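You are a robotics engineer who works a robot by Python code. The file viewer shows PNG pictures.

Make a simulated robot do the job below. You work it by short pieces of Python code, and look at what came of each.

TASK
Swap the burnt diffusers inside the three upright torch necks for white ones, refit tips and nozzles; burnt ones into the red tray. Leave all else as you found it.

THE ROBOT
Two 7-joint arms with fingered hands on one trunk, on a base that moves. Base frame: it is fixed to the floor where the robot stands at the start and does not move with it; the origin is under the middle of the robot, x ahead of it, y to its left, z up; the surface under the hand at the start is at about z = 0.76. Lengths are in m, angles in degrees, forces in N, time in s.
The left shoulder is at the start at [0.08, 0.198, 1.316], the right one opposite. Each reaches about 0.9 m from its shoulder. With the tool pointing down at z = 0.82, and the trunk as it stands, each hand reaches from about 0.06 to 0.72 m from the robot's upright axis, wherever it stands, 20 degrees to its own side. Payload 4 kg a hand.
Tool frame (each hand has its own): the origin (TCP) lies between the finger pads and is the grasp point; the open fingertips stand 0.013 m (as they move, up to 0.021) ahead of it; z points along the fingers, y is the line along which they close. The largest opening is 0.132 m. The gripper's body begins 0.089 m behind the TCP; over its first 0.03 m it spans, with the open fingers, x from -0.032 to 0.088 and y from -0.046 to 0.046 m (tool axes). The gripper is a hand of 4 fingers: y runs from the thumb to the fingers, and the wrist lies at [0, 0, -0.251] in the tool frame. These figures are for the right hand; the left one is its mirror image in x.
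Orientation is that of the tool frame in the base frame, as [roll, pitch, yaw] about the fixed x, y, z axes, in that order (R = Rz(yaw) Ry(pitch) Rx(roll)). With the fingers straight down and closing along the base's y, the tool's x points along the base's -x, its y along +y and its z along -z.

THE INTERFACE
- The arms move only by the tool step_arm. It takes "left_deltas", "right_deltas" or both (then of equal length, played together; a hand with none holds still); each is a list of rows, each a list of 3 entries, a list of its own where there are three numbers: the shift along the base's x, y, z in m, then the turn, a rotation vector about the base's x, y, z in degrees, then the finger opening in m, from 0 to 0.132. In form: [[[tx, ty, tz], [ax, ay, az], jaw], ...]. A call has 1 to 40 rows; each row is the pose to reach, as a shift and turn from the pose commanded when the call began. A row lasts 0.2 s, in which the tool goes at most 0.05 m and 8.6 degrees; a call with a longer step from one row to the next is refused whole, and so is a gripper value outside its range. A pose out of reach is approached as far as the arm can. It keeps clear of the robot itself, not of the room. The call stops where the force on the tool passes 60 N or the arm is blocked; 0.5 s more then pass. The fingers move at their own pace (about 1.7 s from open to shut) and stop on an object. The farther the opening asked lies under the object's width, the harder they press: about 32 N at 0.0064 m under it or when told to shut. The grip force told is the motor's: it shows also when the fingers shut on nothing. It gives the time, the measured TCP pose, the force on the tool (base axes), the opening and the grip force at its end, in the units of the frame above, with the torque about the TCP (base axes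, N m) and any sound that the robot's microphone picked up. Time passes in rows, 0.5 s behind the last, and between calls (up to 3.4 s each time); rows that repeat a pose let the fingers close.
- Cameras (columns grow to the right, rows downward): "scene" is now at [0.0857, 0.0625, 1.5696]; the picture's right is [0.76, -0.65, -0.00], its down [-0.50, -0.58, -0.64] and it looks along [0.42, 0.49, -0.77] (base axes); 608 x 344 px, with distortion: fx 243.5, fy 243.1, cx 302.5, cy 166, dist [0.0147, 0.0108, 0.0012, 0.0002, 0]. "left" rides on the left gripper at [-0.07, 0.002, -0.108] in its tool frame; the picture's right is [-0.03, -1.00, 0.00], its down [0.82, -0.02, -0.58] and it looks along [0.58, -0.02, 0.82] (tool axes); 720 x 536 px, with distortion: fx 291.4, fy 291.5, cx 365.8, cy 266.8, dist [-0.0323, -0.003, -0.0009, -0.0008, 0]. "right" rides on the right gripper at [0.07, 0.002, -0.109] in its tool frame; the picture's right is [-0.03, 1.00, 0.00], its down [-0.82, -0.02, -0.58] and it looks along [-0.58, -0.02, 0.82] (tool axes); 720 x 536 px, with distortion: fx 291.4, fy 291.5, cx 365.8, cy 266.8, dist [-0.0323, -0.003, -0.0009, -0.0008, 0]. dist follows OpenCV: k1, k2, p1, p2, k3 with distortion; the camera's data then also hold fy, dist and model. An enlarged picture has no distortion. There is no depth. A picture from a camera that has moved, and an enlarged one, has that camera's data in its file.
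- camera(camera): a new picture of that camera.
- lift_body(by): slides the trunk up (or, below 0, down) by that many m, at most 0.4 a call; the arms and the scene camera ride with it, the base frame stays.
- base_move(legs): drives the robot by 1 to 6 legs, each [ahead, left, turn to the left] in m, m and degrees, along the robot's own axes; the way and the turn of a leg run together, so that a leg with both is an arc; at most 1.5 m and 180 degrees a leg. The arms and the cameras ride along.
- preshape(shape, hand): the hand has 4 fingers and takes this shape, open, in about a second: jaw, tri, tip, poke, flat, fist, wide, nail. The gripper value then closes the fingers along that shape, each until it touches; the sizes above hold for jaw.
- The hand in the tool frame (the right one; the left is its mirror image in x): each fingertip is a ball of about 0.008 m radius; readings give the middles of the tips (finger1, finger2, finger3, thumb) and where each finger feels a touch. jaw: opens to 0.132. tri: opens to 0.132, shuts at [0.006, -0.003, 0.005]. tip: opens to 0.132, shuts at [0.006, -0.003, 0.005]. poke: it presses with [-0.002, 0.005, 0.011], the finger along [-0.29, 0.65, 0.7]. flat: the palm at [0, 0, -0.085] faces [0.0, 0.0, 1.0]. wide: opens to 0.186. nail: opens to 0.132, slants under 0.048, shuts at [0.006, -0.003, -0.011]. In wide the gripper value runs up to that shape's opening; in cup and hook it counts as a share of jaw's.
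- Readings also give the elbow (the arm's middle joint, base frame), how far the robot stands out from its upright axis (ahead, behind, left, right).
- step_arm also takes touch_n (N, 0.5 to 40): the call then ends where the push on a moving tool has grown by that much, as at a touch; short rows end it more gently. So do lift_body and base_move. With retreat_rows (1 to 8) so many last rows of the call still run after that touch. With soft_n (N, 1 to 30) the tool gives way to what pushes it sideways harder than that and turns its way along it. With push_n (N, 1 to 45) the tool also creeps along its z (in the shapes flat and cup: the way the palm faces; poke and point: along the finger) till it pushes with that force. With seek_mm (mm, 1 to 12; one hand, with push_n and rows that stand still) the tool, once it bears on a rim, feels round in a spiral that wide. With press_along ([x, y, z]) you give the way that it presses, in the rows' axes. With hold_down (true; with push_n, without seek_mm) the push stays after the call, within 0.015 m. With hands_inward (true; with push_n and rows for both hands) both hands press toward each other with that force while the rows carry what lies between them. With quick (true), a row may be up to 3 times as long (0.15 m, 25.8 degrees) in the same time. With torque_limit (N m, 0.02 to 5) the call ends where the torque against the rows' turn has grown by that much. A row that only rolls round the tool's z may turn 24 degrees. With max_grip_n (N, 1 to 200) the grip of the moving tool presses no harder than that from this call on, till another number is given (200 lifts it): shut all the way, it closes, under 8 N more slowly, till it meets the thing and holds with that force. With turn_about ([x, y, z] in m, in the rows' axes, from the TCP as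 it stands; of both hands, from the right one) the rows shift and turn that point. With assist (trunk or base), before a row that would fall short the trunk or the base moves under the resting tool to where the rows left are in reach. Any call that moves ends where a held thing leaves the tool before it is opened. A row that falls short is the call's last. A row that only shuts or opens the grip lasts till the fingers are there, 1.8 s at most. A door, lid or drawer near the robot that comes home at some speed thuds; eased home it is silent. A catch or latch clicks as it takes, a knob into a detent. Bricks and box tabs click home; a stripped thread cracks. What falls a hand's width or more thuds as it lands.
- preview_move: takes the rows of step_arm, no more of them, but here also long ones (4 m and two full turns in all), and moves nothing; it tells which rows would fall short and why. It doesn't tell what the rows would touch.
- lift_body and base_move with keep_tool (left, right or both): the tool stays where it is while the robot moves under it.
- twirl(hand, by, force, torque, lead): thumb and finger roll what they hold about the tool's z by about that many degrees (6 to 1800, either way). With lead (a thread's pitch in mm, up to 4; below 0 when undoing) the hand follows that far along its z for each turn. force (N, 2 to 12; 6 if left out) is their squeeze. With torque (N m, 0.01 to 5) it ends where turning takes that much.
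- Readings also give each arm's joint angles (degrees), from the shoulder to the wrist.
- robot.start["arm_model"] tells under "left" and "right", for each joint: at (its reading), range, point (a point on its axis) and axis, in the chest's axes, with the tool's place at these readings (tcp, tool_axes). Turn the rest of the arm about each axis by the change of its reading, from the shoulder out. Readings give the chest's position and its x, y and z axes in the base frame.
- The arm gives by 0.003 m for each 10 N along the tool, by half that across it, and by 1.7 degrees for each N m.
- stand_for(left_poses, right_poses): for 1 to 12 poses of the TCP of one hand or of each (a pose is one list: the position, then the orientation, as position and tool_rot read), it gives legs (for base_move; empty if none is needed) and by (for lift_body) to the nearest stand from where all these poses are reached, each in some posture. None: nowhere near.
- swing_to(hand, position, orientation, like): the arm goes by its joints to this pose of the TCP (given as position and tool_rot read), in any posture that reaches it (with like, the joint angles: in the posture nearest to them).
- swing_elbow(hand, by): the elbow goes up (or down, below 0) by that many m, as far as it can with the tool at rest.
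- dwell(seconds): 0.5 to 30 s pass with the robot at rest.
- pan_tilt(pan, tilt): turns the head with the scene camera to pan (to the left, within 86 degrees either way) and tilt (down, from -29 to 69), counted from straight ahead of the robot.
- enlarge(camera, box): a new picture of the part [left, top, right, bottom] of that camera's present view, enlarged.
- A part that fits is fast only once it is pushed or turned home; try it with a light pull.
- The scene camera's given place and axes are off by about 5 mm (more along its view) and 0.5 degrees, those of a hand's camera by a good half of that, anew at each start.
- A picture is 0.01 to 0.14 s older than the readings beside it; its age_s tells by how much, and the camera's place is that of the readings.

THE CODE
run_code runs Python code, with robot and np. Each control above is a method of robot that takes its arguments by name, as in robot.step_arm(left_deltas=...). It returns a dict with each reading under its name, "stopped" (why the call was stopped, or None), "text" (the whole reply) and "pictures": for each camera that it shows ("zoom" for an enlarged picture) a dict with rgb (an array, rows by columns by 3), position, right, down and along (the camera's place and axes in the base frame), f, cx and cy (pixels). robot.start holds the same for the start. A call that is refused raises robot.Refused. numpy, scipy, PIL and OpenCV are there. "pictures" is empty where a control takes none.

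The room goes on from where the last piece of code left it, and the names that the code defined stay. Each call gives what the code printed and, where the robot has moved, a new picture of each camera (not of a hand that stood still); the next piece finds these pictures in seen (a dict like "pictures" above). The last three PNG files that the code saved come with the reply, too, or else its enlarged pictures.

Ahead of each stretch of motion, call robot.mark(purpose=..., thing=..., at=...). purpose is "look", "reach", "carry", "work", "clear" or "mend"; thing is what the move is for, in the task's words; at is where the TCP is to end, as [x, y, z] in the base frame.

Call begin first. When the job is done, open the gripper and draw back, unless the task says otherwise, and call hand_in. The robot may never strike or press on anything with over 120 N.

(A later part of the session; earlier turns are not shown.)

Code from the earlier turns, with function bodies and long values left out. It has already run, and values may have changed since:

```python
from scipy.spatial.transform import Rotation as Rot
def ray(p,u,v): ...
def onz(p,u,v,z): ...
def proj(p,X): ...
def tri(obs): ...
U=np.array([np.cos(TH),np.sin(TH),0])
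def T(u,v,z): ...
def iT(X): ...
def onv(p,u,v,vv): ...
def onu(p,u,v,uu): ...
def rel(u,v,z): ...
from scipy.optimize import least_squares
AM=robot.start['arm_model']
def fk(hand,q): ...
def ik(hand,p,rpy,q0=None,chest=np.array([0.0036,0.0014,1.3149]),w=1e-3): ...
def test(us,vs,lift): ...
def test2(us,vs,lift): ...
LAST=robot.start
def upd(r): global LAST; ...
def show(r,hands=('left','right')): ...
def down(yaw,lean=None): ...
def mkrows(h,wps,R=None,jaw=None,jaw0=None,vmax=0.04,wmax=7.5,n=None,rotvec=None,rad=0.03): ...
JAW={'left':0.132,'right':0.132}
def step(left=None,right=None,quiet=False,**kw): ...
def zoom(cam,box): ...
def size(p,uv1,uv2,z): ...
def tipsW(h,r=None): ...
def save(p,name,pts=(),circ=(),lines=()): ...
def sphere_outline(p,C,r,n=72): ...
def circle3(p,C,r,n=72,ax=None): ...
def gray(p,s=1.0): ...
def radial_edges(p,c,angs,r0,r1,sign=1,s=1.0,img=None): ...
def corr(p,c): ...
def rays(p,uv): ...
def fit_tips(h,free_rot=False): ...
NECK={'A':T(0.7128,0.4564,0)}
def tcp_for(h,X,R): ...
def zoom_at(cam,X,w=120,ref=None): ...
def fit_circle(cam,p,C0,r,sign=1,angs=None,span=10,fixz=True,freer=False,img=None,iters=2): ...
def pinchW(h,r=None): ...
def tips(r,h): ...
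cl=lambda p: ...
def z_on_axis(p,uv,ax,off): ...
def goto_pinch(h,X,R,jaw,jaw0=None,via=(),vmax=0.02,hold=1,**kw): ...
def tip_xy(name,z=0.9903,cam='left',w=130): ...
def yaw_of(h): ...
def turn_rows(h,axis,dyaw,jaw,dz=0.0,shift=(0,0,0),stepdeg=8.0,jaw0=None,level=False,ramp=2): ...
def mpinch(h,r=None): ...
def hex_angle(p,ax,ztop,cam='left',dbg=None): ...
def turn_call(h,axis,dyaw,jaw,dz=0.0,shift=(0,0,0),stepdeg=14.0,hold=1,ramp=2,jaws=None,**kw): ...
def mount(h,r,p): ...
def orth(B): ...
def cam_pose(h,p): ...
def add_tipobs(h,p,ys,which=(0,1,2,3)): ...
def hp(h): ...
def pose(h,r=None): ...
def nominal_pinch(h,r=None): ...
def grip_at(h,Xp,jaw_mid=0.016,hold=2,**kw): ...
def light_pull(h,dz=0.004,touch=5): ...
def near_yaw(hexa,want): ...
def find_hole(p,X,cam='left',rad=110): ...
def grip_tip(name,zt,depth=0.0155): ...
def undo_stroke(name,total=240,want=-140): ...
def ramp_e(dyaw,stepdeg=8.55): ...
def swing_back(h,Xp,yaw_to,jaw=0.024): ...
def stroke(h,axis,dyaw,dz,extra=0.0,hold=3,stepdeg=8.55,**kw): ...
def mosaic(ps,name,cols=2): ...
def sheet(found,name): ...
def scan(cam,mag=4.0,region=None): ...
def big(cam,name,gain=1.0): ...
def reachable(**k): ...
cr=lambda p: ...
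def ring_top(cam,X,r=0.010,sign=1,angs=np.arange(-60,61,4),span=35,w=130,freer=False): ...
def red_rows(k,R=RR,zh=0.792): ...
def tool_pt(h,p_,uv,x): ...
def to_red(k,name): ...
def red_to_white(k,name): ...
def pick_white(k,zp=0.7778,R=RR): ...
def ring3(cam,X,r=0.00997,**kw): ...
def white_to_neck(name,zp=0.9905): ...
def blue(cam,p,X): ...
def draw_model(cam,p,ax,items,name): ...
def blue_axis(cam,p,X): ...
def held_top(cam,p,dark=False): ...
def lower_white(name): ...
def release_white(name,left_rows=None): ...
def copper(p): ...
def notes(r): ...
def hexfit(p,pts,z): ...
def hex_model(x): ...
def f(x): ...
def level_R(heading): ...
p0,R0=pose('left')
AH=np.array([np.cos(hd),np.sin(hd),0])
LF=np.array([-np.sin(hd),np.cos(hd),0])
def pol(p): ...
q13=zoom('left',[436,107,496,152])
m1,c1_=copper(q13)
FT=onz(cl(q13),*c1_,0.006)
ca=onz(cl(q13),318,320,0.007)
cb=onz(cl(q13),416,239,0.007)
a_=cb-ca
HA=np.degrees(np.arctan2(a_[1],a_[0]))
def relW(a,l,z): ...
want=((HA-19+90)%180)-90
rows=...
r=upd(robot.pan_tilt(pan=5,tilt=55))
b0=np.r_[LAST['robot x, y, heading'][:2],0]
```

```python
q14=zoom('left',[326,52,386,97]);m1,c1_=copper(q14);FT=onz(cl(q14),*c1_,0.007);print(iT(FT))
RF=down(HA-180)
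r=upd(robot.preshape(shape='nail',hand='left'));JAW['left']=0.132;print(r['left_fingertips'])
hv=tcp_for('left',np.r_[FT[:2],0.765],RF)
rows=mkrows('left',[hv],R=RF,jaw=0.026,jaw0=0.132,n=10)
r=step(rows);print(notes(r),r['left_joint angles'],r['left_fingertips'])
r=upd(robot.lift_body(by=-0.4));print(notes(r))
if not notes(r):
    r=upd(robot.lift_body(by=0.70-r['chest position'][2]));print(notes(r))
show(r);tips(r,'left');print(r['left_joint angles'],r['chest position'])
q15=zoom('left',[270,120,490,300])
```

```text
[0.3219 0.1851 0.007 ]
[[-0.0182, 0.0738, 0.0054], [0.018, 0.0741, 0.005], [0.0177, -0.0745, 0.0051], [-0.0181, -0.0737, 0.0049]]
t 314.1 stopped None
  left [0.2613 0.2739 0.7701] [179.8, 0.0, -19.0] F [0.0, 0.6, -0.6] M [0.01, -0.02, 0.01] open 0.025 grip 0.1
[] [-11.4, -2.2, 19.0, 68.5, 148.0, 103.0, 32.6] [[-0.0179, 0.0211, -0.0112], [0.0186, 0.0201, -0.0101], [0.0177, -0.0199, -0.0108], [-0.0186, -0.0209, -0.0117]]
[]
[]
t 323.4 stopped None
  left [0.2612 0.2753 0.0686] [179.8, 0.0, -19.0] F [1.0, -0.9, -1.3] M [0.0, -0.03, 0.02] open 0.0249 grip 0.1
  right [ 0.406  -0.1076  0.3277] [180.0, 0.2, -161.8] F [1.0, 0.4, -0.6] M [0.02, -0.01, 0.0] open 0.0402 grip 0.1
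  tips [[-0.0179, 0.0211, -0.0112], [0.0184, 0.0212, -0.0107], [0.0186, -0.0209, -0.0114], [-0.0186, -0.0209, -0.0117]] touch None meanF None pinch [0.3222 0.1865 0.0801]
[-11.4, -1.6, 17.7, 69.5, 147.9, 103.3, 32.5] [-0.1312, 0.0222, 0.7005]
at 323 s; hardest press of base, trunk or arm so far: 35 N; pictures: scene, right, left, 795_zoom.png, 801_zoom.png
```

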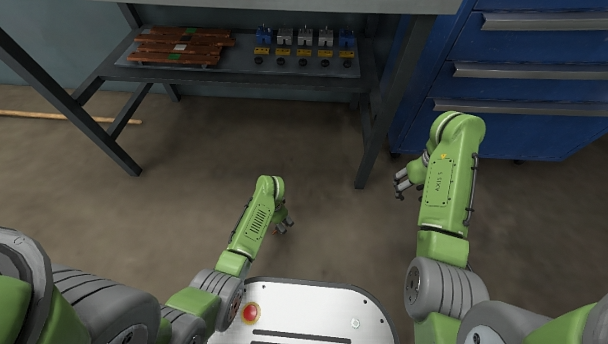

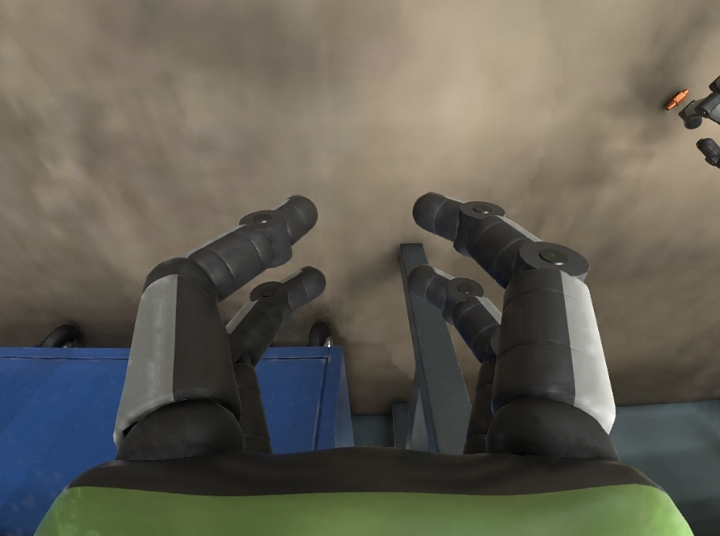

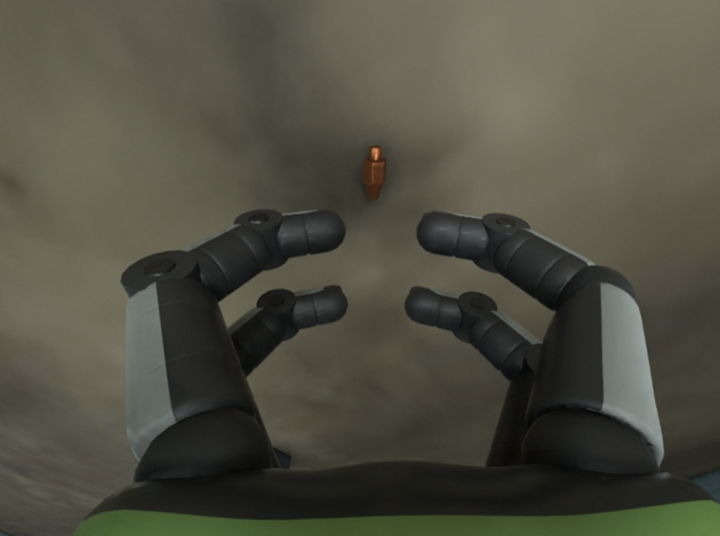

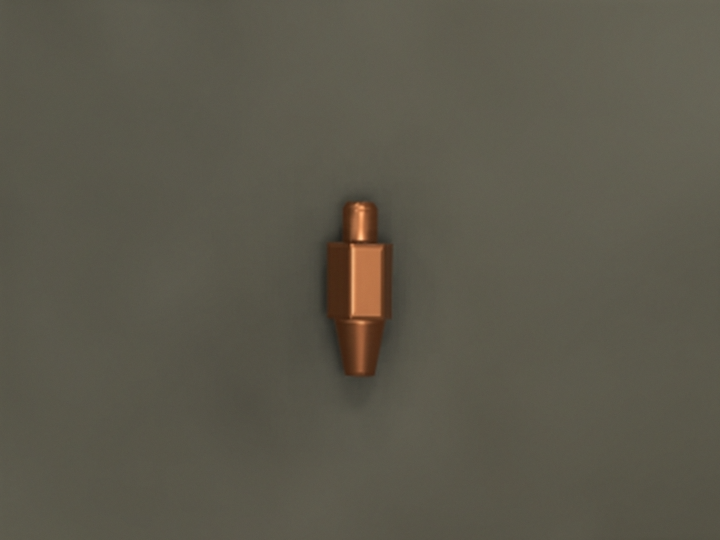

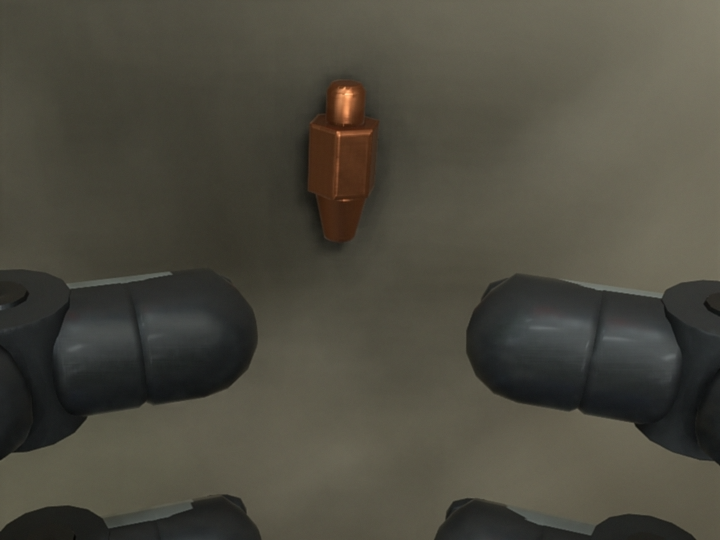

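```python
PL=np.array([-0.018,0,-0.011])
Ct=onz(cl(q15),342,156,0.007);ca=onz(cl(q15),339,236,0.007);cb=onz(cl(q15),346,85,0.007);YF=np.degrees(np.arctan2(*(ca-cb)[1::-1]));print(iT(Ct),YF)
RF=down(YF)
r=step(goto_pinch('left',np.r_[Ct[:2],0.024],RF,0.026,vmax=0.015));print(notes(r),r['left_elbow'])
q16=zoom_at('left',Ct,w=130)
```

```text
[0.32   0.1873 0.007 ] -19.177293755058233
t 325.1 stopped None
  left [0.2588 0.2748 0.0154] [-180.0, -0.2, -18.9] F [0.2, 0.6, 0.0] M [0.02, -0.02, -0.02] open 0.0249 grip 0.0
[] [-0.0276, 0.2428, 0.3787]
at 325 s; hardest press of base, trunk or arm so far: 35 N; pictures: scene, left, 806_zoom.png
```

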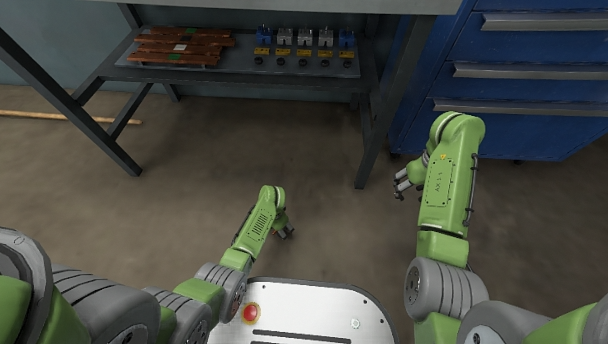

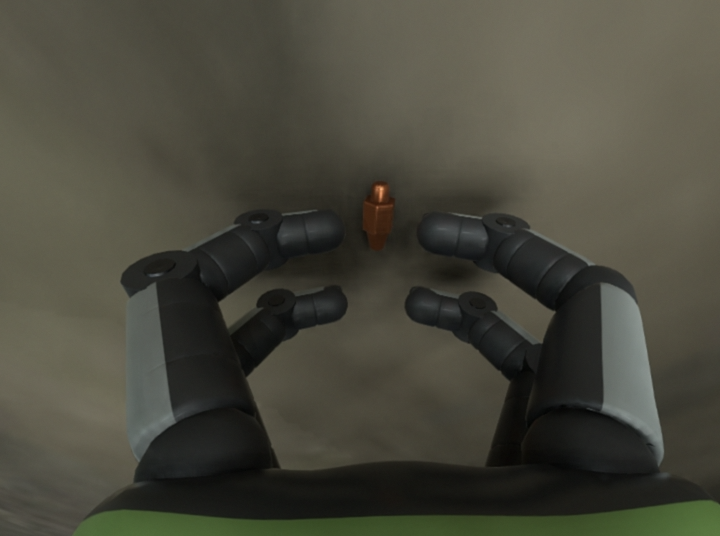

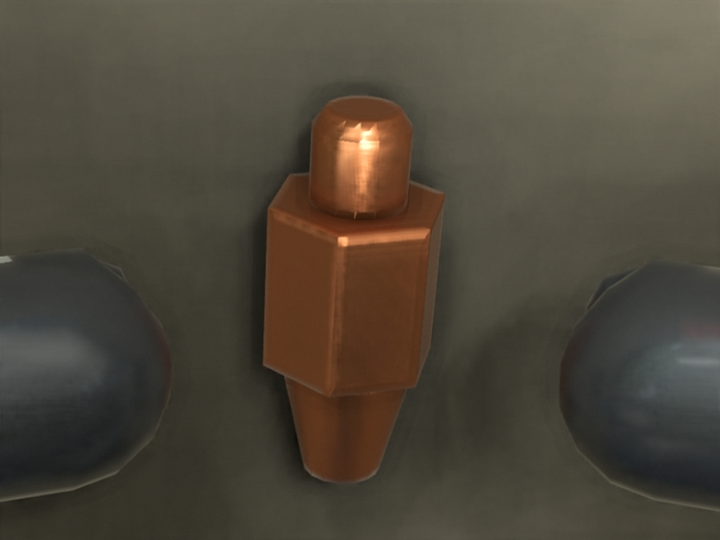

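```python
def fit_lying(p,obs,C0,yaw0):
    def f(x):
        m=hex_model(x);return np.concatenate([proj(cl(p),m(k,e))[0]-[u,v] for k,e,u,v in obs]+[[(x[5]-0.0128)*3000]])
    s=least_squares(f,np.r_[C0,np.radians(yaw0),0,0.013],x_scale=[1e-3]*3+[0.05,0.05,1e-3]);print(iT(s.x[:3]),np.degrees(s.x[3:5]),s.x[5],np.round(s.fun,1));return s.x
x=fit_lying(q16,[(0,-1,342,241),(0,1,332,397),(-1,-1,268,209),(-1,1,263,365),(1,-1,431,232),(1,1,416,386),(2,-1,444,194),(-2,-1,290,175)],Ct,YF)
Ct=x[:3].copy();npn=nominal_pinch('left');print(iT(npn));d=Ct-npn;d[2]=0
zs=np.r_[0.003,0.007,0.010,np.arange(0.012,0.0255,0.0015)]
r=step([[(d*min(1,(i+1)/2)-[0,0,z]).tolist(),[0,0,0],0.026] for i,z in enumerate(zs)],touch_n=3);tips(r,'left');print(iT(nominal_pinch('left')),notes(r))
q17=zoom_at('left',Ct,w=130)
```

```text
[0.3209 0.1863 0.0063] [-19.7821 -12.2363] 0.01271305471287992 [-0.8 -1.6 -1.3 -0.2  1.2  1.4  0.3 -0.1  0.9 -1.3  0.2  0.3  0.6  0.8 -1.   0.9 -0.3]
[0.3199 0.1866 0.0239]
t 327.5 stopped stopped in row 10 (left hand): the force on the tool changed by as much as was asked; the commanded pose now lies on the row's line, as far along as the tool got
  left [ 0.2608  0.2733 -0.0032] [-180.0, -0.2, -18.9] F [-0.1, 0.6, 0.0] M [0.03, 0.0, -0.02] open 0.0255 grip 0.1
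  tips [[-0.0179, 0.0211, -0.0112], [0.0184, 0.0212, -0.0107], [0.0186, -0.0209, -0.0114], [-0.0179, -0.0205, -0.0104]] touch None meanF None pinch [0.3212 0.1843 0.0075]
[0.3212 0.1864 0.0086] ["stopped in row 10 (left hand): the force on the tool changed by as much as was asked; the commanded pose now lies on the row's line, as far along as the tool got"]
at 328 s; hardest press of base, trunk or arm so far: 35 N; pictures: scene, left, 812_zoom.png
```

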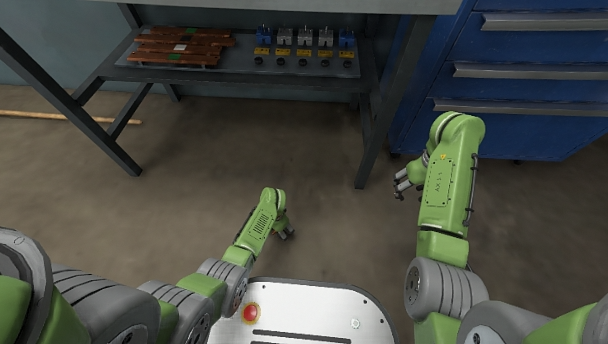

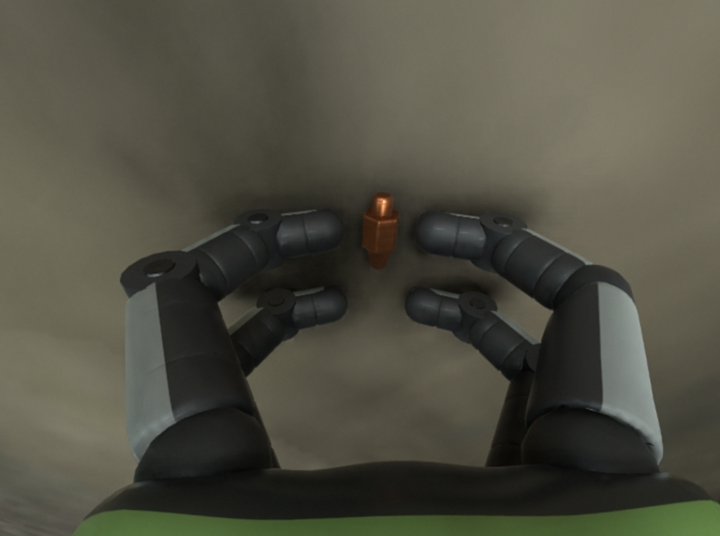

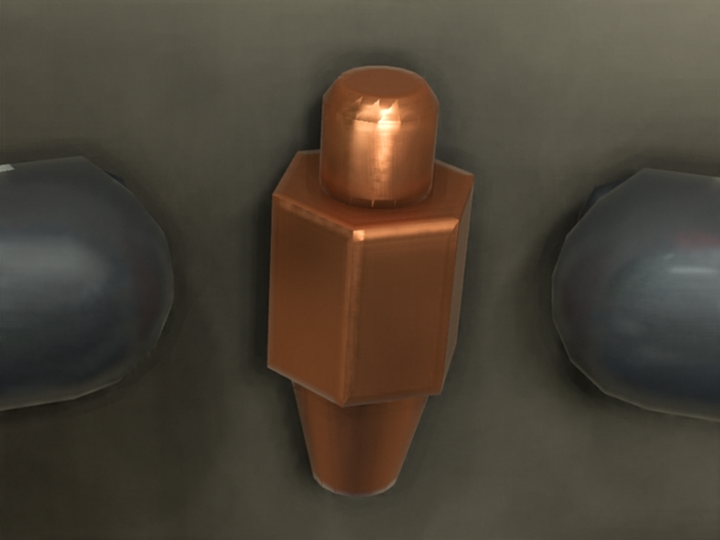

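```python
r=step([[[0,0,0],[0,0,0],0.026]]*4,push_n=4);tips(r,'left');print(iT(nominal_pinch('left')))
r=step([[[0,0,0],[0,0,0],0.0]]*3,max_grip_n=4,push_n=4);tips(r,'left');print(iT(nominal_pinch('left')),notes(r))
q18=zoom('left',[310,175,450,279])
```

```text
t 328.8 stopped None
  left [ 0.2618  0.275  -0.0036] [-179.8, -0.2, -19.1] F [-0.2, 1.4, 4.7] M [0.05, 0.09, -0.05] open 0.0266 grip 0.0
  tips [[-0.0179, 0.0211, -0.0112], [0.0184, 0.0212, -0.0107], [0.0186, -0.0209, -0.0114], [-0.0171, -0.0209, -0.0103]] touch [[-0.0189, 0.0172, -0.0034], None, None, [-0.0191, -0.0198, -0.0035]] meanF [-0.78, -0.07, 4.25] pinch [0.3232 0.1855 0.0071]
[0.3225 0.1878 0.0085]
t 329.9 stopped None
  left [ 0.2618  0.2748 -0.0033] [-179.9, -0.2, -19.1] F [0.8, -1.0, 2.6] M [0.0, 0.06, -0.01] open 0.0071 grip 2.8
  tips [[-0.0182, 0.0128, -0.0103], [0.018, 0.0073, -0.0103], [0.0173, -0.0083, -0.0115], [-0.0179, -0.0147, -0.01]] touch [[-0.0184, 0.0099, -0.0058], None, None, [-0.0192, -0.0091, -0.0067]] meanF [0.1, 0.67, 3.57] pinch [0.3233 0.1865 0.0068]
[0.3224 0.1876 0.0086] []
at 330 s; hardest press of base, trunk or arm so far: 35 N; pictures: scene, left, 818_zoom.png
```

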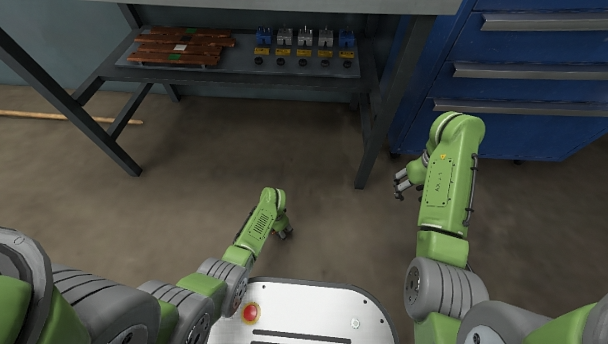

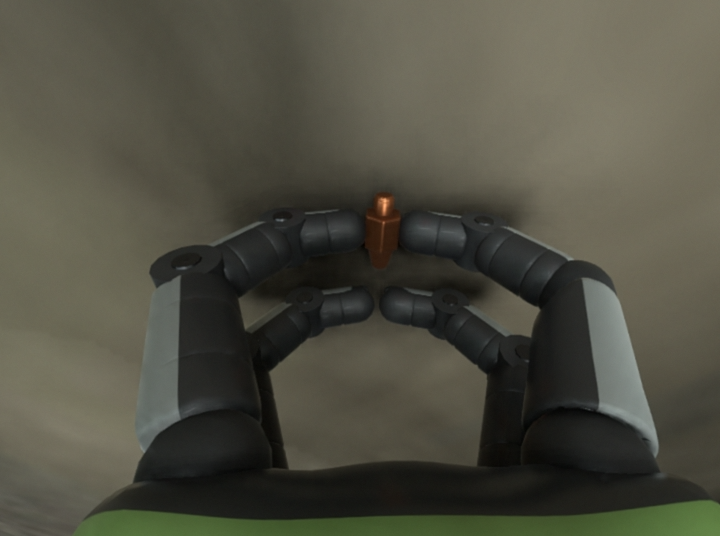

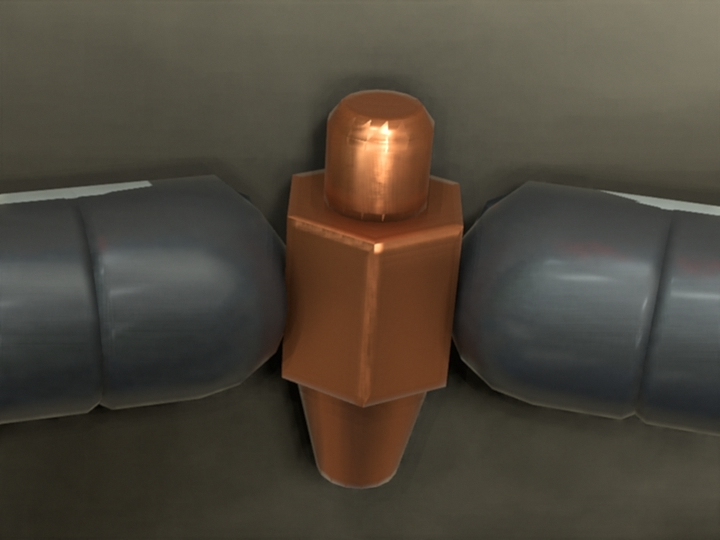

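```python
r=step([[[0,0,z],[0,0,0],0.0] for z in (0,0.004,0.012,0.02)]);tips(r,'left');print(notes(r))
q19=zoom('left',[310,175,450,279])
```

```text
t 331.7 stopped None
  left [0.2612 0.2748 0.0146] [-180.0, -0.2, -18.9] F [-0.3, -0.5, 0.0] M [-0.03, 0.0, 0.01] open 0.0049 grip 4.1
  tips [[-0.018, 0.0125, -0.0101], [0.0175, 0.006, -0.0122], [0.0186, -0.0061, -0.0121], [-0.0179, -0.0147, -0.01]] touch [[-0.0178, 0.006, -0.0103], None, None, [-0.0181, -0.008, -0.0107]] meanF None pinch [0.3229 0.1867 0.0246]
[]
at 332 s; hardest press of base, trunk or arm so far: 35 N; pictures: scene, left, 821_zoom.png
```

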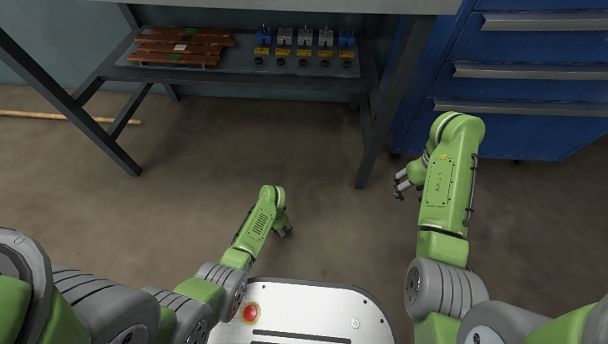

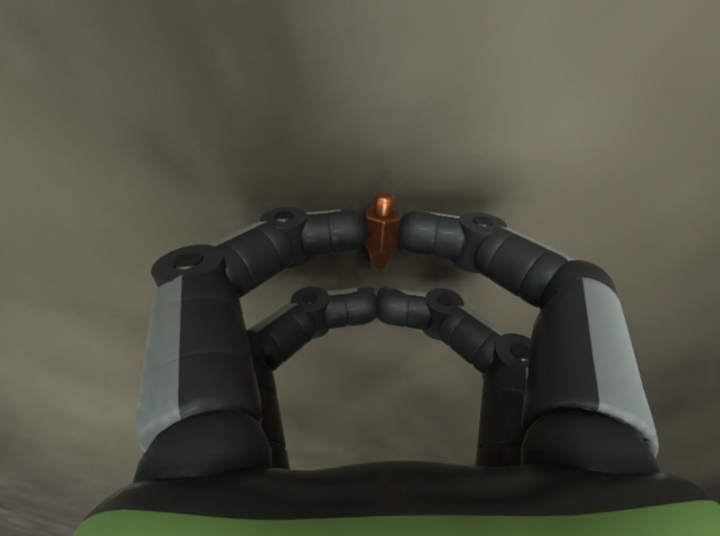

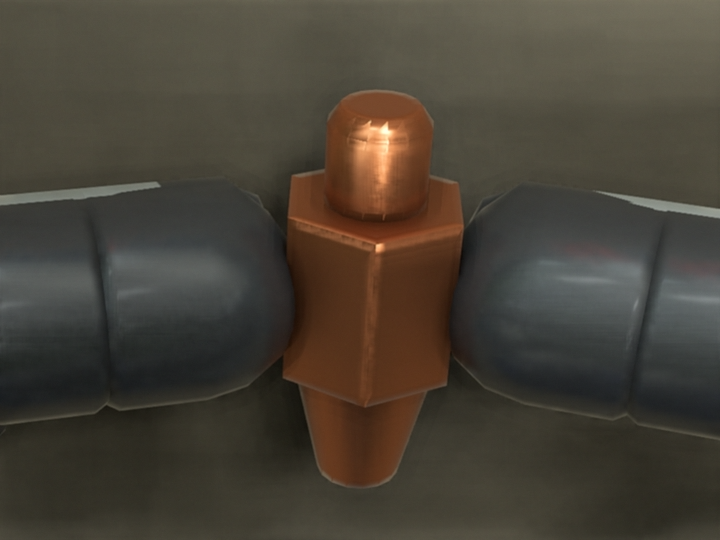

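```python
import warnings;warnings.filterwarnings('ignore')
def ikR(hand,p,Rt,q0,chest,w=2e-3):
    m=AM[hand];lo,hi=np.array(m['range']).T;Rm=Rt.as_matrix();q0=np.array(q0,float)
    def f(q):
        P,R,_=fk(hand,q);return np.r_[(P+chest-p)*100,Rot.from_matrix(R@Rm.T).as_rotvec()*20,w*(q-q0)]
    s=least_squares(f,np.clip(q0,lo+1.1,hi-1.1),bounds=(lo+1,hi-1),max_nfev=40)
    return s.x,np.linalg.norm(s.fun[:3])*10,np.degrees(np.linalg.norm(s.fun[3:6])/20)
q_now=np.array(LAST['left_joint angles']);print(q_now)
def try_level(us,vs,cz,g,n=8):
    ch=np.array([0,0,cz]);Rl=level_R(g);pe=tcp_for('left',[0.711-us,0.456-vs,0.985],Rl)
    ps=np.array([0.46,0.125,cz-0.685]);Rs=down(-37);q=q_now.copy();worst=0;qs=[]
    rv=(Rl*Rs.inv()).as_rotvec()
    for t in np.linspace(0,1,n+1)[1:]:
        q,e,a=ikR('left',ps+(pe-ps)*t,Rot.from_rotvec(rv*t)*Rs,q,ch);worst=max(worst,e,a);qs.append(q)
    qs=np.array(qs);return worst,qs
for us,vs in ((0.03,0.16),(0.08,0.22),(0.0,0.26)):
    for cz in (1.2,1.32):
        for g in (0,25,45):
            w_,qs=try_level(us,vs,cz,g);print(us,vs,cz,g,round(w_,1),np.round(qs[-1]),'min|j6|',round(np.abs(qs[:,5]).min()),'max j5',round(qs[:,4].max()),'max dq',round(np.abs(np.diff(qs,axis=0)).max()))
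```

```text
[-11.5   4.8  10.2  60.1 153.8  89.   38.7]
0.03 0.16 1.2 0 12.8 [  7.  16. -12. 118. 163.  39.  86.] min|j6| 39 max j5 163 max dq 31
0.03 0.16 1.2 25 0.0 [ -0.   4.  16.  99. 124.  44. 116.] min|j6| 44 max j5 154 max dq 18
0.03 0.16 1.2 45 0.0 [ -9.  13.  15.  87.  88.  68. 131.] min|j6| 68 max j5 150 max dq 15
0.03 0.16 1.32 0 13.8 [  8.  18. -25. 104. 163.   5. 105.] min|j6| 5 max j5 163 max dq 28
0.03 0.16 1.32 25 0.0 [ -0.   6.   2.  90. 100.  31. 153.] min|j6| 31 max j5 157 max dq 31
0.03 0.16 1.32 45 0.0 [ -9.  15.   5.  76.  77.  64. 157.] min|j6| 57 max j5 152 max dq 19
0.08 0.22 1.2 0 8.2 [  2.   7. -12. 129. 163.  41.  85.] min|j6| 41 max j5 163 max dq 25
0.08 0.22 1.2 25 0.0 [-10.  -4.  18. 107. 112.  53. 120.] min|j6| 53 max j5 153 max dq 15
0.08 0.22 1.2 45 0.0 [-19.   6.  18.  93.  80.  79. 128.] min|j6| 77 max j5 150 max dq 13
0.08 0.22 1.32 0 10.0 [  7. -38.  70.  53. 126. -10. 149.] min|j6| 10 max j5 163 max dq 106
0.08 0.22 1.32 25 0.0 [-10.  -3.   5.  97.  93.  42. 152.] min|j6| 41 max j5 154 max dq 23
0.08 0.22 1.32 45 0.0 [-19.   7.   8.  82.  72.  75. 151.] min|j6| 66 max j5 151 max dq 17
0.0 0.26 1.2 0 4.7 [ -2.  19. -12. 113. 163.  36.  88.] min|j6| 36 max j5 163 max dq 27
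0.0 0.26 1.2 25 0.0 [-14.  11.  15.  90. 105.  53. 128.] min|j6| 53 max j5 153 max dq 17
0.0 0.26 1.2 45 0.0 [-20.  23.  13.  74.  77.  79. 136.] min|j6| 77 max j5 150 max dq 14
0.0 0.26 1.32 0 6.5 [ -1.  21. -25. 102. 163.   9. 102.] min|j6| 9 max j5 163 max dq 28
0.0 0.26 1.32 25 0.0 [-14.  13.   3.  80.  86.  46. 158.] min|j6| 43 max j5 154 max dq 23
0.0 0.26 1.32 45 0.0 [-20.  27.   2.  60.  68.  77. 159.] min|j6| 66 max j5 151 max dq 17
at 332 s; hardest press of base, trunk or arm so far: 35 N; pictures: none, as the robot has not moved
```

```python
robot.mark(purpose='mend',thing='fallen tip',at=(pose('left')[0]+[0,0,0.55]).tolist())
r=upd(robot.lift_body(by=0.4));print(notes(r))
r=upd(robot.lift_body(by=1.245-r['chest position'][2]));print(notes(r));tips(r,'left');print(r['left_joint angles'])
q20=zoom('left',[310,175,450,279])
GAM=27.0;STAND=T(0.08,0.21,0)
RLV=level_R(19+GAM)
x,y,h_=LAST['robot x, y, heading'];b0=np.array([x,y,0]);dh=19-h_
pre=tcp_for('left',NECK['A']+[0,0,1.015]-0.035*RLV.apply([0,0,1]),RLV)
Rb=Rot.from_euler('z',-dh,degrees=True)
pre_now=b0+Rb.apply(pre-STAND);R_now=Rb*RLV
p0=pose('left')[0]
LV_ROWS=mkrows('left',[p0*0.45+pre_now*0.55+[0,0,0.05]-0.02*U,pre_now],R=R_now,jaw=0.0,vmax=0.04,wmax=8.0,rad=0.15)
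print(len(LV_ROWS),reachable(left_deltas=LV_ROWS))
for x_ in LV_ROWS[::2]: print(np.round(iT(p0+x_[0]),3))
```

```text
['stopped: the held thing left the tool; the commanded pose is now the measured one']
Traceback (most recent call last):
  File "code111", line 4, in <module>
    r=upd(robot.lift_body(by=1.245-r['chest position'][2]));print(notes(r));tips(r,'left');print(r['left_joint angles'])
          ~~~~~~~~~~~~~~~^^^^^^^^^^^^^^^^^^^^^^^^^^^^^^^^^
Refused: 0.5000000000000001 is not a number from -0.4 to 0.4
at 333 s; hardest press of base, trunk or arm so far: 35 N; pictures: scene, right, left
```

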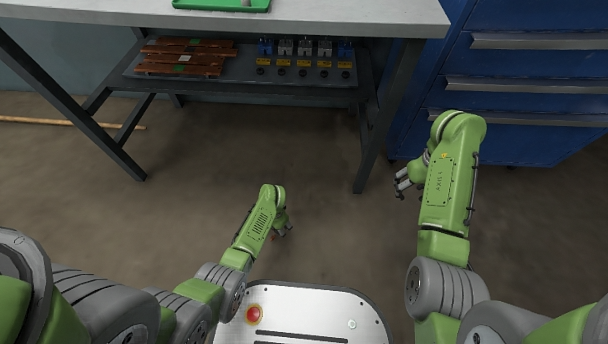

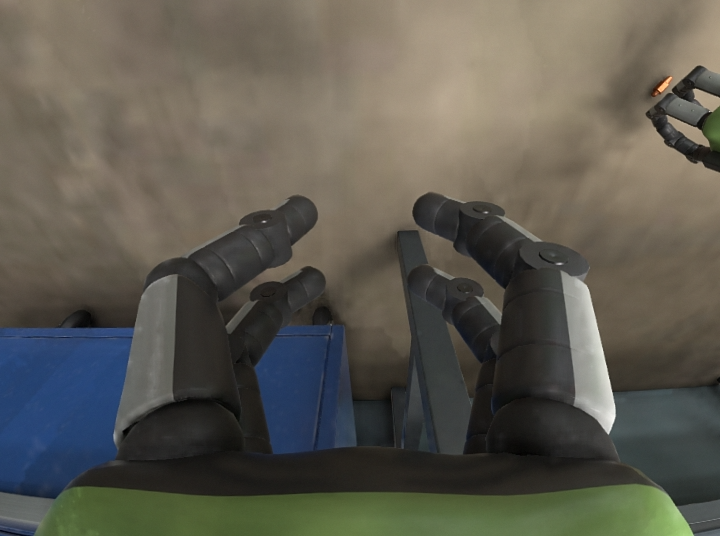

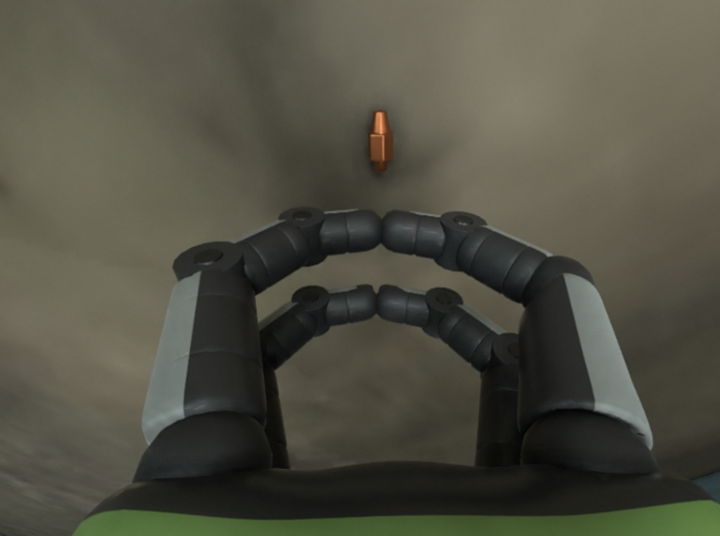

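```python
print(LAST['text'])
q21=zoom('left',[320,95,440,185])
print(robot.lift_body.__doc__ if hasattr(robot.lift_body,'__doc__') else '')
```

```text
time_s: 333.2
left_position: [0.262, 0.2749, 0.0618]
left_tool_rot: [-180.0, -0.2, -18.9]
left_ft_force: [-0.2, -0.1, 0.4]
left_ft_torque: [0.01, -0.06, -0.06]
left_opening: 0.0
left_finger_force: 3.6
left_shape: nail
left_fingertips: [[-0.0181, 0.0057, -0.0097], [0.018, 0.0075, -0.0111], [0.0179, -0.0064, -0.0101], [-0.0174, -0.0075, -0.0101]]
left_joint angles: [-11.5, 4.4, 10.5, 60.8, 153.5, 89.8, 38.4]
left_elbow: [-0.0256, 0.2438, 0.4253]
right_position: [0.4068, -0.1085, 0.3756]
right_tool_rot: [180.0, 0.1, -161.8]
right_ft_force: [0.1, 0.5, -0.6]
right_ft_torque: [0.04, -0.05, -0.03]
right_opening: 0.0402
right_finger_force: 0.0
right_shape: jaw
right_fingertips: [[0.0182, 0.0281, 0.005], [-0.018, 0.0283, 0.0047], [-0.018, -0.0285, 0.0047], [0.0171, -0.0279, 0.0054]]
right_joint angles: [12.9, -23.0, 88.6, 44.9, 124.2, 142.5, 20.7]
right_elbow: [0.103, -0.1319, 0.5528]
trunk travel left (down, up): [-0.155, 0.685]
robot x, y, heading: [-0.138, 0.0182, 17.8]
stands out: [0.53, 0.275, 0.277, 0.353]
chest position: [-0.1306, 0.0228, 0.745]
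chest axes: [[0.9531, 0.3026, -0.0029], [-0.3026, 0.9531, 0.0005], [0.0029, 0.0004, 1.0]]
head pan, tilt: [4.9, 55.0]
hardest press of base, trunk or arm so far: 35 N
stops so far: 2
stopped: the held thing left the tool; the commanded pose is now the measured one
None
at 333 s; hardest press of base, trunk or arm so far: 35 N; pictures: 826_zoom.png
```

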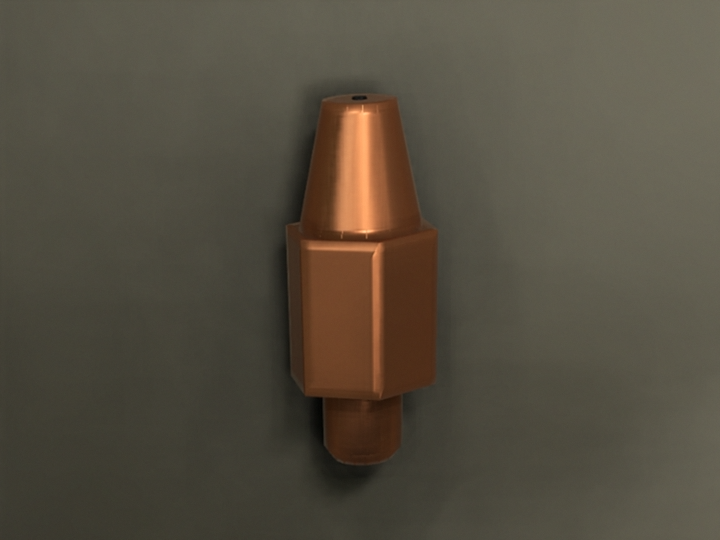

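```python
ca=onz(cl(q21),359,98,0.007);cb=onz(cl(q21),362,452,0.007);hc=onz(cl(q21),363,300,0.007);a_=cb-ca;HA=np.degrees(np.arctan2(a_[1],a_[0]))
print('hex',iT(hc),'heading cone->stud',HA,np.linalg.norm(a_),'pinch',iT(nominal_pinch('left')))
xh=pose('left')[1].apply([1,0,0]);print('along tool x from pinch',(hc-nominal_pinch('left'))@xh)
```

```text
hex [0.3118 0.1972 0.007 ] heading cone->stud -15.34285340337039 0.02976484380787326 pinch [0.3225 0.1855 0.0747]
along tool x from pinch -0.01601602844486509
at 333 s; hardest press of base, trunk or arm so far: 35 N; pictures: none, as the robot has not moved
```

```python
PL=np.array([-0.018,0,0.005])
mid=(ca+cb)/2
RF=down(HA+90)
robot.mark(purpose='mend',thing='fallen tip',at=tcp_for('left',mid,RF).tolist())
r=upd(robot.preshape(shape='tip',hand='left'));JAW['left']=0.132
rows=goto_pinch('left',np.r_[mid[:2],0.028],RF,0.046,0.132,wmax=8.4)
if reachable(left_deltas=rows):
    r=step(rows);tips(r,'left');print(notes(r),r['left_joint angles'],r['left_elbow'])
    q22=zoom_at('left',mid,w=170)
```

```text
t 337.9 stopped None
  left [0.234 0.307 0.034] [-179.7, -0.1, 74.6] F [-0.1, -0.3, -0.3] M [0.01, -0.02, 0.0] open 0.0464 grip 0.1
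  tips [[-0.0179, 0.0327, 0.0047], [0.0183, 0.0309, 0.0065], [0.0183, -0.0309, 0.0055], [-0.018, -0.0313, 0.0056]] touch None meanF None pinch [0.3116 0.1989 0.0288]
[] [-6.2, 5.5, 4.8, 60.3, 155.6, 83.9, 129.0] [-0.0344, 0.2535, 0.4189]
at 338 s; hardest press of base, trunk or arm so far: 35 N; pictures: scene, left, 835_zoom.png
```

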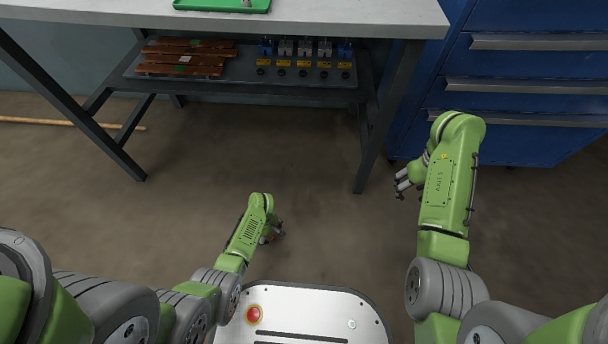

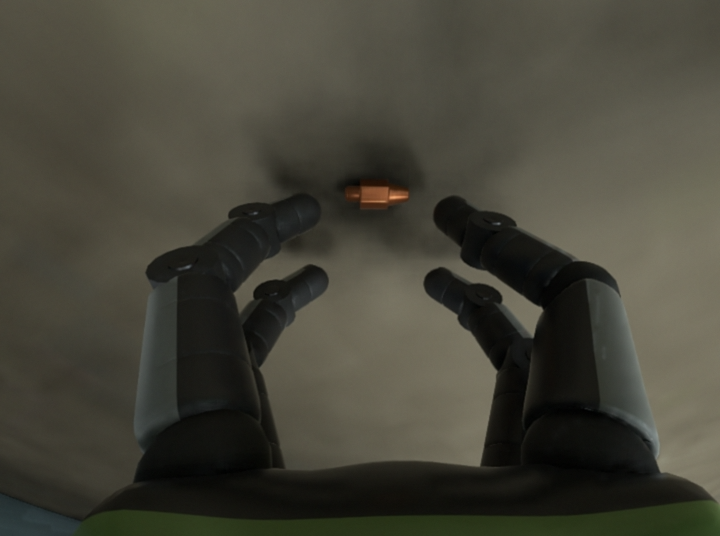

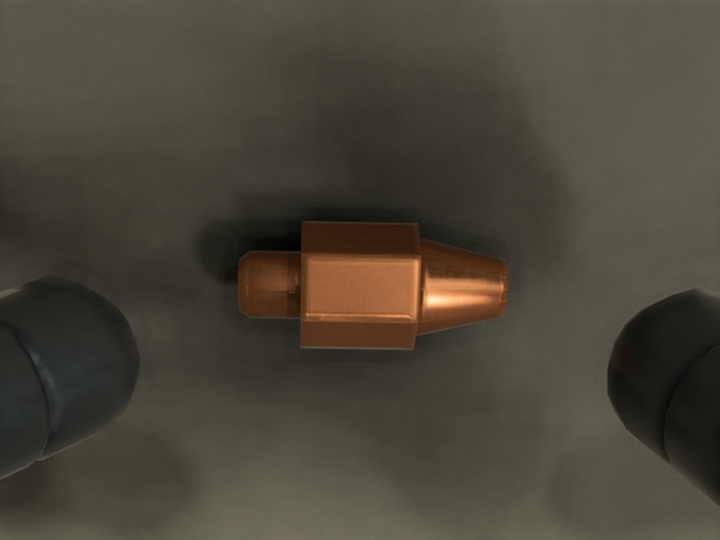

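```python
cb=onz(cl(q22),238,284,0.0065);ca=onz(cl(q22),507,289,0.0065);mid=(ca+cb)/2;a_=cb-ca;HA=np.degrees(np.arctan2(a_[1],a_[0]));print(iT(mid),HA+90,np.linalg.norm(a_),yaw_of('left'))
npn=nominal_pinch('left');d=mid-npn;d[2]=0;dyaw=HA+90-yaw_of('left');print(d,dyaw)
about=np.r_[(npn-pose('left')[0])[:2],0]
zs=np.r_[0.003,0.008,0.013,np.arange(0.016,0.0275,0.0015)]
r=step([[(d*min(1,(i+1)/2)-[0,0,z]).tolist(),[0,0,float(dyaw*min(1,(i+1)/2))],0.046] for i,z in enumerate(zs)],touch_n=3,turn_about=about.tolist());tips(r,'left');print(iT(nominal_pinch('left')),notes(r))
q23=zoom_at('left',mid,w=170);print(proj(cl(q23),nominal_pinch('left')))
```

```text
[0.3104 0.2001 0.0065] 74.74328759382779 0.03075483935535544 74.49950340143711
[-0.0004  0.0005  0.    ] 0.2437841923906774
t 340.2 stopped stopped in row 9 (left hand): the force on the tool changed by as much as was asked; the commanded pose now lies on the row's line, as far along as the tool got
  left [0.2333 0.3056 0.0141] [-179.8, 0.0, 74.9] F [-0.5, -0.1, 0.9] M [0.0, -0.02, -0.05] open 0.0464 grip 0.1
  tips [[-0.0186, 0.0311, 0.0057], [0.0184, 0.0299, 0.0047], [0.0183, -0.0309, 0.0055], [-0.018, -0.0313, 0.0056]] touch [None, [0.018, 0.0305, 0.0146], None, None] meanF None pinch [0.3097 0.1979 0.0085]
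[0.3088 0.1997 0.0091] ["stopped in row 9 (left hand): the force on the tool changed by as much as was asked; the commanded pose now lies on the row's line, as far along as the tool got"]
[[371.9341 270.8281]]
at 340 s; hardest press of base, trunk or arm so far: 35 N; pictures: scene, left, 844_zoom.png
```

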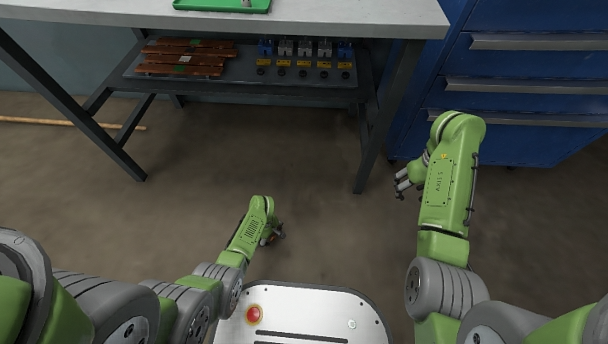

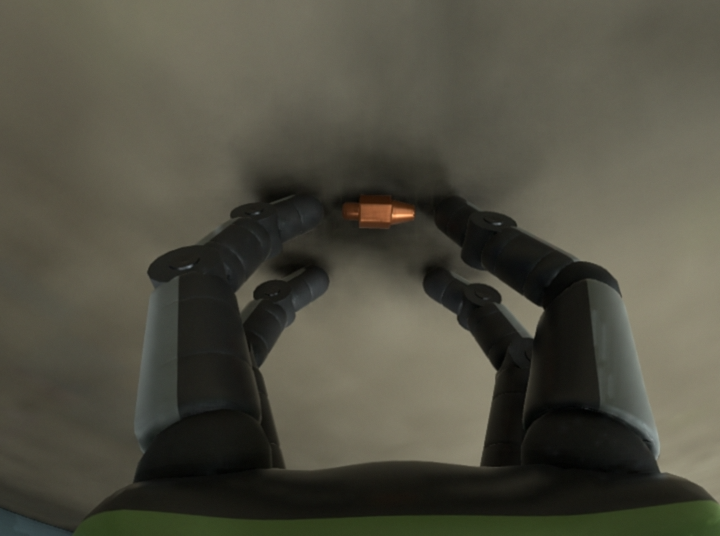

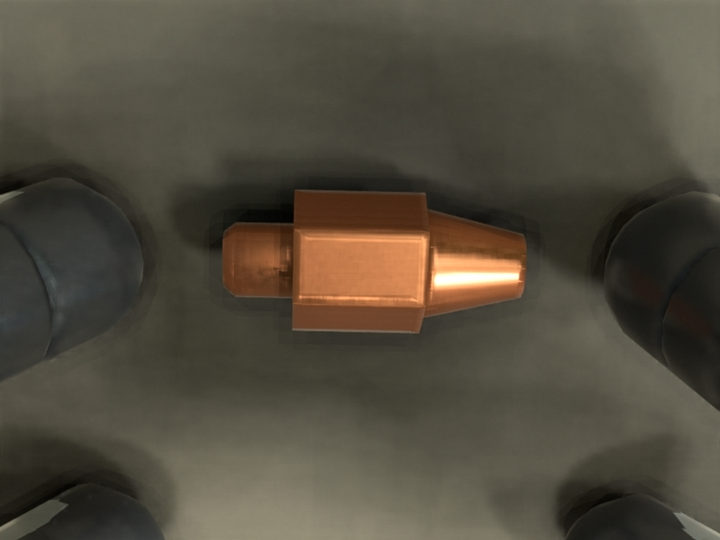

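```python
r=step([[[0,0,0],[0,0,0],0.046]]*3+[[[0,0,0],[0,0,0],0.0]]*4,max_grip_n=10,push_n=5);tips(r,'left');print(iT(nominal_pinch('left')),notes(r))
q24=zoom('left',[295,155,465,281])
r=step([[[0,0,z],[0,0,0],0.0] for z in (0.003,0.009,0.016,0.016)]);tips(r,'left');print(notes(r))
q25=zoom('left',[295,155,465,281])
```

```text
t 343.3 stopped None
  left [0.2359 0.3053 0.0151] [179.7, -0.3, 74.9] F [2.6, -3.1, 6.3] M [0.04, -0.11, -0.06] open 0.0131 grip 7.3
  tips [[-0.0183, 0.0293, 0.0063], [0.0185, 0.0084, 0.0056], [0.0181, -0.0063, 0.0065], [-0.0179, -0.0167, 0.0047]] touch [[-0.019, 0.0235, 0.0062], [0.0186, 0.0057, 0.0135], None, [-0.019, -0.0076, 0.0049]] meanF [0.59, -0.83, 4.64] pinch [0.3176 0.1934 0.0095]
[0.3115 0.1987 0.0103] []
t 344.4 stopped None
  left [0.2327 0.3069 0.0281] [-179.8, 0.0, 75.0] F [0.0, -1.0, -0.4] M [0.01, -0.01, 0.04] open 0.0137 grip 10.2
  tips [[-0.0173, 0.0279, 0.005], [0.0185, 0.0038, 0.0052], [0.0186, -0.0062, 0.0036], [-0.0183, -0.0138, 0.004]] touch [[-0.0183, 0.0211, 0.0049], None, None, [-0.0174, -0.0094, 0.0045]] meanF None pinch [0.3158 0.1957 0.0236]
[]
at 344 s; hardest press of base, trunk or arm so far: 35 N; pictures: scene, left, 849_zoom.png, 851_zoom.png
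```

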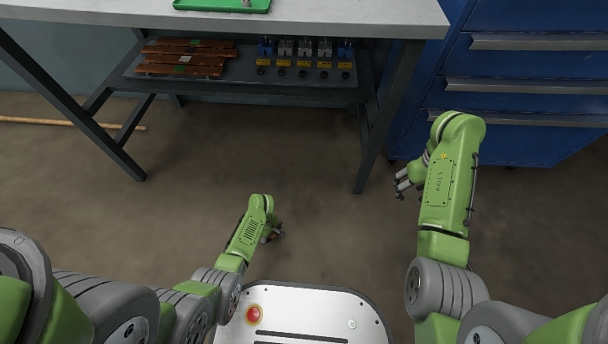

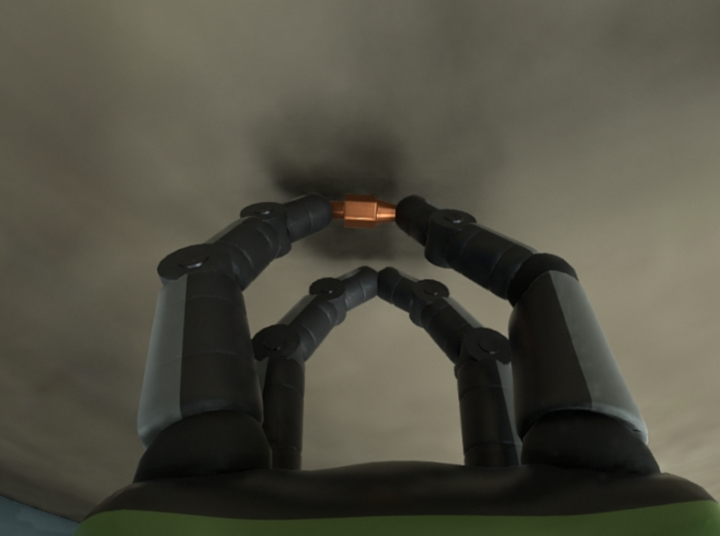

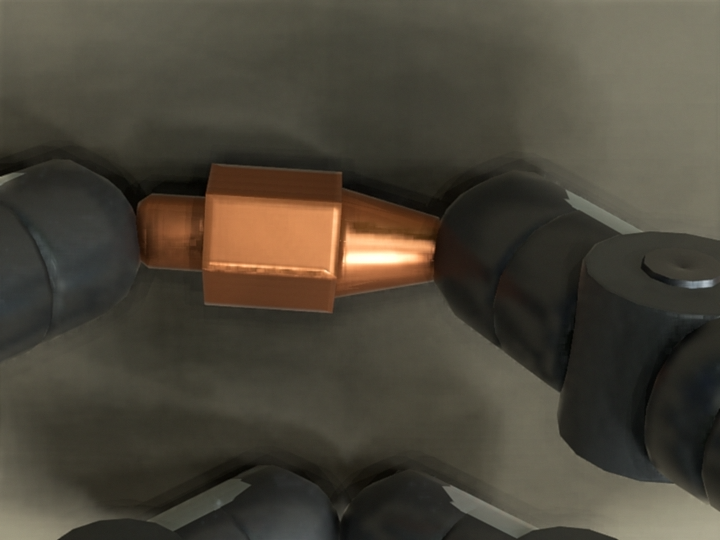

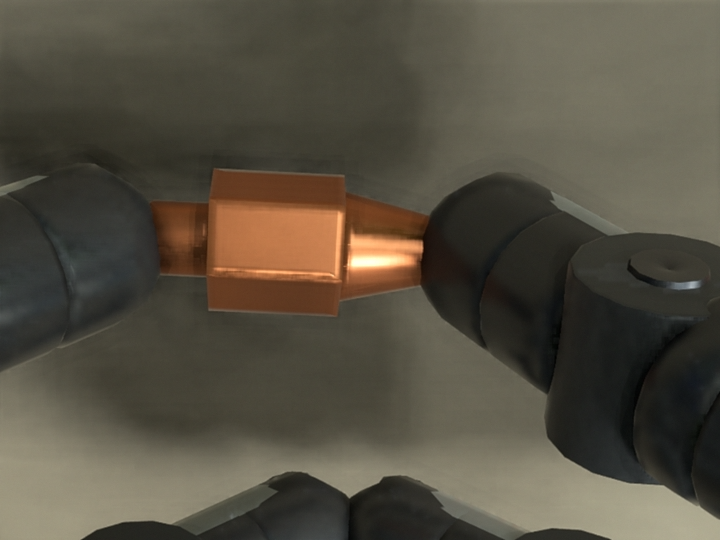

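```python
robot.mark(purpose='mend',thing='fallen tip',at=(pose('left')[0]+[0,0,0.5]).tolist())
r=upd(robot.lift_body(by=0.03));tips(r,'left');print(notes(r),r['left_finger_force'],r['time_s'])
q26=zoom('left',[295,155,465,281])
```

```text
tips [[-0.0173, 0.0279, 0.005], [0.0185, 0.0038, 0.0052], [0.0186, -0.0062, 0.0036], [-0.0183, -0.0138, 0.004]] touch [[-0.0182, 0.0215, 0.0049], None, None, [-0.0182, -0.0091, 0.005]] meanF None pinch [0.3165 0.1928 0.0548]
[] 9.9 345.4
at 345 s; hardest press of base, trunk or arm so far: 35 N; pictures: scene, right, left, 855_zoom.png
```

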